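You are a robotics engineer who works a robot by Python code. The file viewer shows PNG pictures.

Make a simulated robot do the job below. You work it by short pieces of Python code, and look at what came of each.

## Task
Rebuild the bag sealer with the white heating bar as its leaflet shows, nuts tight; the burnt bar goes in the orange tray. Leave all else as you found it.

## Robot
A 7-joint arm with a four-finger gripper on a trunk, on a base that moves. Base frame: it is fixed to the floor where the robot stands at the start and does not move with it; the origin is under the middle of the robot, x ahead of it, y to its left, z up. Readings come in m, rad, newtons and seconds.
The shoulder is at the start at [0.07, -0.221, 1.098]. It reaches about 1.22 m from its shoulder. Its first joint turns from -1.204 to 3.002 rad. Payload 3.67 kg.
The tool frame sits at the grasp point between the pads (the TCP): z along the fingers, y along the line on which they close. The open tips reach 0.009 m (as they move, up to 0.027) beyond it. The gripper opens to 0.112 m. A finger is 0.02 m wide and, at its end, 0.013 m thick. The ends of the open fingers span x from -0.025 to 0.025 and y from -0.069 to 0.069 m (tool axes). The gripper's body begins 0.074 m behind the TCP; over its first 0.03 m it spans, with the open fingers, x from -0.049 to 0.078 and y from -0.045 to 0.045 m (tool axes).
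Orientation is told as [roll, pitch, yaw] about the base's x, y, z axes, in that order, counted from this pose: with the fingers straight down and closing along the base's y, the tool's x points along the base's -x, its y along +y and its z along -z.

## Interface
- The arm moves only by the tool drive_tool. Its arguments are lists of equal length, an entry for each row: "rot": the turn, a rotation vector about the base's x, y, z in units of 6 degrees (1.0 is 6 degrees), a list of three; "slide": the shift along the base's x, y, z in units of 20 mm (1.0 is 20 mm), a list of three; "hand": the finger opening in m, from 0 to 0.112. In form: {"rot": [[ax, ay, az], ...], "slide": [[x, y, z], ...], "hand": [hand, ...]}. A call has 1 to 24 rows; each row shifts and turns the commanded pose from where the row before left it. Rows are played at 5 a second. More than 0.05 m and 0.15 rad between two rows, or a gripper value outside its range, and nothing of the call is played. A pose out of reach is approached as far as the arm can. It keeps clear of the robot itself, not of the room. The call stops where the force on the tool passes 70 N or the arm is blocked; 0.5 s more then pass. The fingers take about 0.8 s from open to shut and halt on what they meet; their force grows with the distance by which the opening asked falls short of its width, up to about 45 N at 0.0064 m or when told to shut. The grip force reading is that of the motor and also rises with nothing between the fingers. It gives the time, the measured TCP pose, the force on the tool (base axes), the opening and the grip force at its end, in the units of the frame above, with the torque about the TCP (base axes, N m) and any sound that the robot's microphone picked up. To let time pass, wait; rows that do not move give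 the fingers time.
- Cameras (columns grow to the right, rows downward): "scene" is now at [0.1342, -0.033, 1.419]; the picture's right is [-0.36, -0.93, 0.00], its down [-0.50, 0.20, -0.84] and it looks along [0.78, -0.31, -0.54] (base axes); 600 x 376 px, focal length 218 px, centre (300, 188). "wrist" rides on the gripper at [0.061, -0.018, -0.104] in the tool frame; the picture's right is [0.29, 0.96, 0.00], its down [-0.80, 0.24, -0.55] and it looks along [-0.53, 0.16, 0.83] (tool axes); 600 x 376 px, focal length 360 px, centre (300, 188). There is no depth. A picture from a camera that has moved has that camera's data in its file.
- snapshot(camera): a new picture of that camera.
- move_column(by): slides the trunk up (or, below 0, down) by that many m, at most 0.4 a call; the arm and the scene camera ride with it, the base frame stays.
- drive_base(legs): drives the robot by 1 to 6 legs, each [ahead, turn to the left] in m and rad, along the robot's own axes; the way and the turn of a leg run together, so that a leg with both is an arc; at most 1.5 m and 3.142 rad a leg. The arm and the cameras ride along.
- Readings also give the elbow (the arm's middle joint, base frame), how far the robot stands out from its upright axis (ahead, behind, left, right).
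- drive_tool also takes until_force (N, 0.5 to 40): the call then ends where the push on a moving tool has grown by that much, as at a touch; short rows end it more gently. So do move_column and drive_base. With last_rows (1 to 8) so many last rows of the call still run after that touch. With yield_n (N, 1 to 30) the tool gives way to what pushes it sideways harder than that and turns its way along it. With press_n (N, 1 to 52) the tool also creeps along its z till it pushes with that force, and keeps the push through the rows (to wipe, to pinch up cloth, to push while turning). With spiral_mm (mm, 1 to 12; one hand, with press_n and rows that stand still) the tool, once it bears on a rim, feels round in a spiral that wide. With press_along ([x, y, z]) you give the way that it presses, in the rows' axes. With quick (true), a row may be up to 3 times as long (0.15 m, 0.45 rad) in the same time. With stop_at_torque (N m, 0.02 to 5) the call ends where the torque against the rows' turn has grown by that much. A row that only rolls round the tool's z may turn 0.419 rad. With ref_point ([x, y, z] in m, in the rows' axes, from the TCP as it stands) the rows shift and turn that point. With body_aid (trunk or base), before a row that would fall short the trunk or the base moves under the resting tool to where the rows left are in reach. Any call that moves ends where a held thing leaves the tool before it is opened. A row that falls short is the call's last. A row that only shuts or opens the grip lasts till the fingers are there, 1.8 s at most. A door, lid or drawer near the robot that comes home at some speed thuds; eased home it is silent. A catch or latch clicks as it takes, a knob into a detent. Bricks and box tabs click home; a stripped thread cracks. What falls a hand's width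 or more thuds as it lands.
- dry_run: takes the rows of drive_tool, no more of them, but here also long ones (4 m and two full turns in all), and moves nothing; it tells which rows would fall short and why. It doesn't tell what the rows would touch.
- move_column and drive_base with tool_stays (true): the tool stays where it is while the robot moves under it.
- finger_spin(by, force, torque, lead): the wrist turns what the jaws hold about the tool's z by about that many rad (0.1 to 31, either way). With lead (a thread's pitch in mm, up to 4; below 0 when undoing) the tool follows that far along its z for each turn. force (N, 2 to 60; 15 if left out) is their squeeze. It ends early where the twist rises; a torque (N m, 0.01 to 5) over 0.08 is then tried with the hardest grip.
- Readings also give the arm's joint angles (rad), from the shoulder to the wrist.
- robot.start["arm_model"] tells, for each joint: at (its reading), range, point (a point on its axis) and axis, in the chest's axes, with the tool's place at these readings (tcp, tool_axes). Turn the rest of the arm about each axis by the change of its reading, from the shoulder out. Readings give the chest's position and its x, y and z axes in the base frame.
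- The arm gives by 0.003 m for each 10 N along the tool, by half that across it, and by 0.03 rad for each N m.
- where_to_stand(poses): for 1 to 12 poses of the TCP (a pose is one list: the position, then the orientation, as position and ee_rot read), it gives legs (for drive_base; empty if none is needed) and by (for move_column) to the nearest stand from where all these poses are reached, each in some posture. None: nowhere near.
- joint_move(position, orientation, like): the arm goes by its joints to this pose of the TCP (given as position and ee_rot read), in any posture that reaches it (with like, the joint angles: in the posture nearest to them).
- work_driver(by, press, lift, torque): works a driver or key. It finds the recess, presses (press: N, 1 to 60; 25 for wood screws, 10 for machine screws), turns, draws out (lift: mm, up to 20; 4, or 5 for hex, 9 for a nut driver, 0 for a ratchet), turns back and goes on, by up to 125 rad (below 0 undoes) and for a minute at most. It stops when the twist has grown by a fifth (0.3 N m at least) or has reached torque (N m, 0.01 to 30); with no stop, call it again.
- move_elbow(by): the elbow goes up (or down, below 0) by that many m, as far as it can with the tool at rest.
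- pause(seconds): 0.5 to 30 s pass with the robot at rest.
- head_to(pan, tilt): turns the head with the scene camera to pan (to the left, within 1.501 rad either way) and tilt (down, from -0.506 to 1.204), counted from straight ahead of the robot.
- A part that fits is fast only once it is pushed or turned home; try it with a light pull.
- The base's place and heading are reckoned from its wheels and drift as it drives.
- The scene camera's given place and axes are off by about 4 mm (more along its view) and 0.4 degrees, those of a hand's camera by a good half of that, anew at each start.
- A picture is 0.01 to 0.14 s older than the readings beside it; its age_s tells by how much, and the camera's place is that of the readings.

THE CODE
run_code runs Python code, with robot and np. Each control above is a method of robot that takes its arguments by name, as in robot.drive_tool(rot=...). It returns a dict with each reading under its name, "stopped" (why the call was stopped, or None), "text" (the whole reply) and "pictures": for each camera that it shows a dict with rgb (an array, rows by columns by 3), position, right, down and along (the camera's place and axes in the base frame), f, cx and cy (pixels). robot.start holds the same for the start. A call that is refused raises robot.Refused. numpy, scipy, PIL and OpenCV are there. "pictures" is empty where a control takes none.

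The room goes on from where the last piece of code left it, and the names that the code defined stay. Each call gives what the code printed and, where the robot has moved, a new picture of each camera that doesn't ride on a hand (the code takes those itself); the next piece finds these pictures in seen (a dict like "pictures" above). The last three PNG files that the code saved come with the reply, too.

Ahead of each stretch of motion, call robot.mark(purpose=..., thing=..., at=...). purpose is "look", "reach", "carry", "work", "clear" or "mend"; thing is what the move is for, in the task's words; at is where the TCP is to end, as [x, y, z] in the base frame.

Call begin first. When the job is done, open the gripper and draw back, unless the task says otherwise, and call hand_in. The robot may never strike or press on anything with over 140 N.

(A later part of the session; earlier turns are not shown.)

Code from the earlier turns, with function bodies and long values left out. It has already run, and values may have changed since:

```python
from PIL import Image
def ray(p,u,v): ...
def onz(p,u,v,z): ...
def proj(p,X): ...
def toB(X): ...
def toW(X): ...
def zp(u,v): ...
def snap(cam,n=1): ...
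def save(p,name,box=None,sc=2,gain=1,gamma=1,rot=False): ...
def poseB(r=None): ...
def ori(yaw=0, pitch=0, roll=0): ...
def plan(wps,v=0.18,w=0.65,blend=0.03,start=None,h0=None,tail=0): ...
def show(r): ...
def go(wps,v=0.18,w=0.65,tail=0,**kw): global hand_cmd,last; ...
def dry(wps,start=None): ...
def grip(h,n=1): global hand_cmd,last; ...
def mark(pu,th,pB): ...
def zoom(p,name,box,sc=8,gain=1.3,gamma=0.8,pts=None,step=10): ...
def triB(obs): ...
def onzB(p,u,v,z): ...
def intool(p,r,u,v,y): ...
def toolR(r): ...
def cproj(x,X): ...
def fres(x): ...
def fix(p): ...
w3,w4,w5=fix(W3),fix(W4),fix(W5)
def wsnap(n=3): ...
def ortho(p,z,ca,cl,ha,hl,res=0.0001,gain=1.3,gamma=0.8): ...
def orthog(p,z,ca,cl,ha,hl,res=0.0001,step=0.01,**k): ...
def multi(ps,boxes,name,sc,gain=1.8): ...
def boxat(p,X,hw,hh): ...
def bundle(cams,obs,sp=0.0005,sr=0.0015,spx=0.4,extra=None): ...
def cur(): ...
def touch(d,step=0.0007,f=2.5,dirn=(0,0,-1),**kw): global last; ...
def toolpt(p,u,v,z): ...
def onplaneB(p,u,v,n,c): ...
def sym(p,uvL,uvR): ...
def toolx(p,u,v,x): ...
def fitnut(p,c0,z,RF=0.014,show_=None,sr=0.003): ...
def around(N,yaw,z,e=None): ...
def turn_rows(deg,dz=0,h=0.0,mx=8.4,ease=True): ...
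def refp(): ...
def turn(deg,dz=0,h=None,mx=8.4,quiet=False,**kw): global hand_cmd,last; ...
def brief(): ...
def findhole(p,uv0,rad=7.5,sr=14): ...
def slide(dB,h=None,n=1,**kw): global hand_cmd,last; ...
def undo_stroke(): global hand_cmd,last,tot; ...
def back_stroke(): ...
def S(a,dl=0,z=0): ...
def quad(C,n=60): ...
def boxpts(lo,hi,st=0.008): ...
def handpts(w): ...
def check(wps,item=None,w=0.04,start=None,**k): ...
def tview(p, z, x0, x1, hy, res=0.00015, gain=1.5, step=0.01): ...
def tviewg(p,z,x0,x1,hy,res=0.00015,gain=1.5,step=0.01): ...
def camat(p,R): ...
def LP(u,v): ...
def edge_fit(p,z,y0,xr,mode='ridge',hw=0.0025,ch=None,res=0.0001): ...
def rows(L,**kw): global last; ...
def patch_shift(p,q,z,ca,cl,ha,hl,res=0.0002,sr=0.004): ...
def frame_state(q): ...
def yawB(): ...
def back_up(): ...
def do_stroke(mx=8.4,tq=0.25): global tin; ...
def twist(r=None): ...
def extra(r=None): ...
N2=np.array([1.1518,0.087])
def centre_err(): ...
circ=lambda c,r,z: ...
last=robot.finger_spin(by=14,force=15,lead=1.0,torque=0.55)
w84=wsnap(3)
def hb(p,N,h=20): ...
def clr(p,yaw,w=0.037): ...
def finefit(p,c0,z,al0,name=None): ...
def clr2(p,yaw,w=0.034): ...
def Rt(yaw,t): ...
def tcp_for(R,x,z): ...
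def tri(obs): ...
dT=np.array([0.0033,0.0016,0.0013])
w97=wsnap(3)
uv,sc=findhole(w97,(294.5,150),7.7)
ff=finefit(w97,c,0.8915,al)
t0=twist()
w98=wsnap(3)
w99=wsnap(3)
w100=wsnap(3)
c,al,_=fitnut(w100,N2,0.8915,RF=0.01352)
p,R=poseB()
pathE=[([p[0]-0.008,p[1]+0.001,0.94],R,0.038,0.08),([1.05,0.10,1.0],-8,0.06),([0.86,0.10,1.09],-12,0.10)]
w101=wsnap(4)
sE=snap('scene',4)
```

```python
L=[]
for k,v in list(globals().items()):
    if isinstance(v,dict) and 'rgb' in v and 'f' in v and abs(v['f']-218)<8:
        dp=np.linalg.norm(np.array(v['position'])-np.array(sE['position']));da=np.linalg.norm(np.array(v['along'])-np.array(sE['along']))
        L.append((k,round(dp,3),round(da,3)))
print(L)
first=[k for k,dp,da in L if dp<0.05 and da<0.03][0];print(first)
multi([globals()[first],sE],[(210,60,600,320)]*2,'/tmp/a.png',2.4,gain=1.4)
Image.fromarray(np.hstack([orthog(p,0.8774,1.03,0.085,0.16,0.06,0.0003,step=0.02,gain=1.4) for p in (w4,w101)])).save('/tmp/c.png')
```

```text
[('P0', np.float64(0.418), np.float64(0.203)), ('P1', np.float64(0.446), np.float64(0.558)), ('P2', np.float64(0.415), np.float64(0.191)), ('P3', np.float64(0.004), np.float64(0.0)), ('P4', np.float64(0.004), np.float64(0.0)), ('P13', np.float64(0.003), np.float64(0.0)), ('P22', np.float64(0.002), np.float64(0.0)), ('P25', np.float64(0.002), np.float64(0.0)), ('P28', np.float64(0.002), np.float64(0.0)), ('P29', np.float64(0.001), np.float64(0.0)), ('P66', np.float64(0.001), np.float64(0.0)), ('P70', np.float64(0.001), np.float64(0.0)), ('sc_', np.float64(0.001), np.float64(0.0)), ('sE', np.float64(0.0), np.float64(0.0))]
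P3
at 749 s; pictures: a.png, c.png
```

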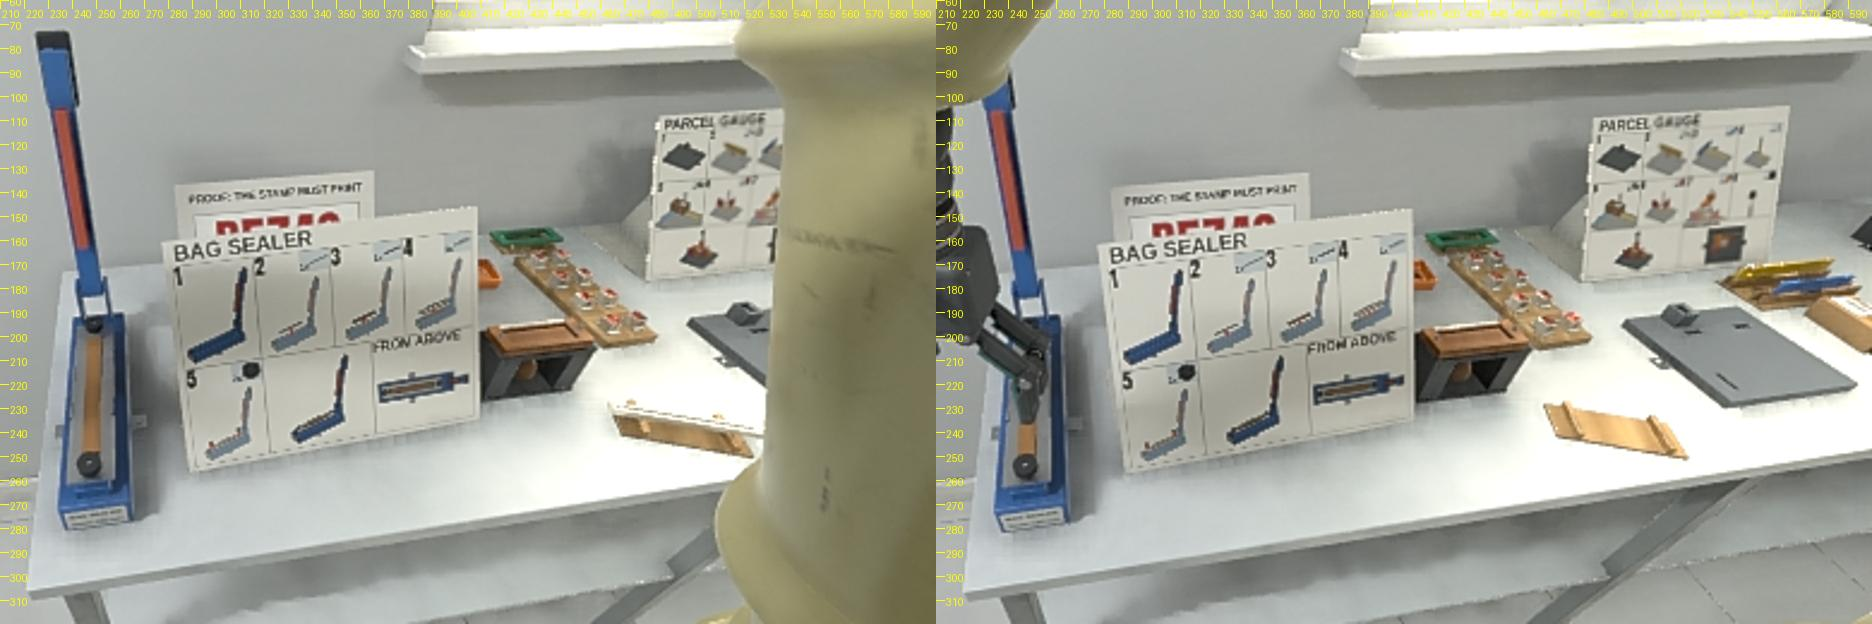

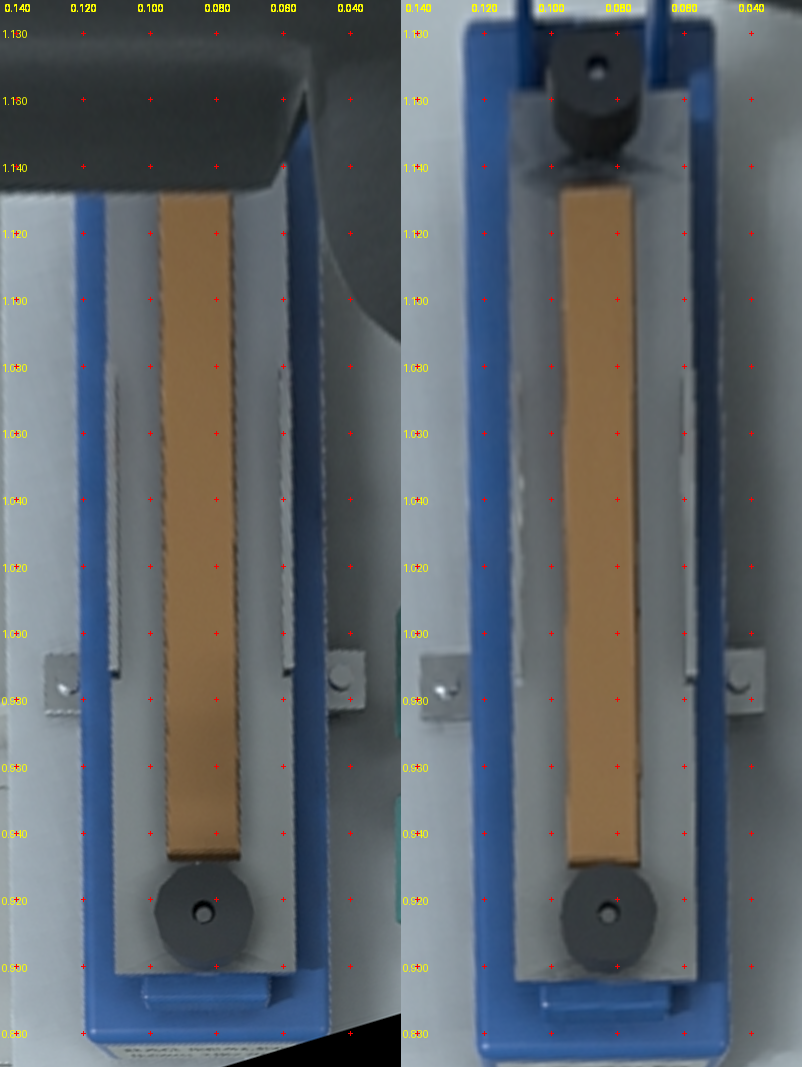

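Request:
hand_in()

```text
Handed in.
```

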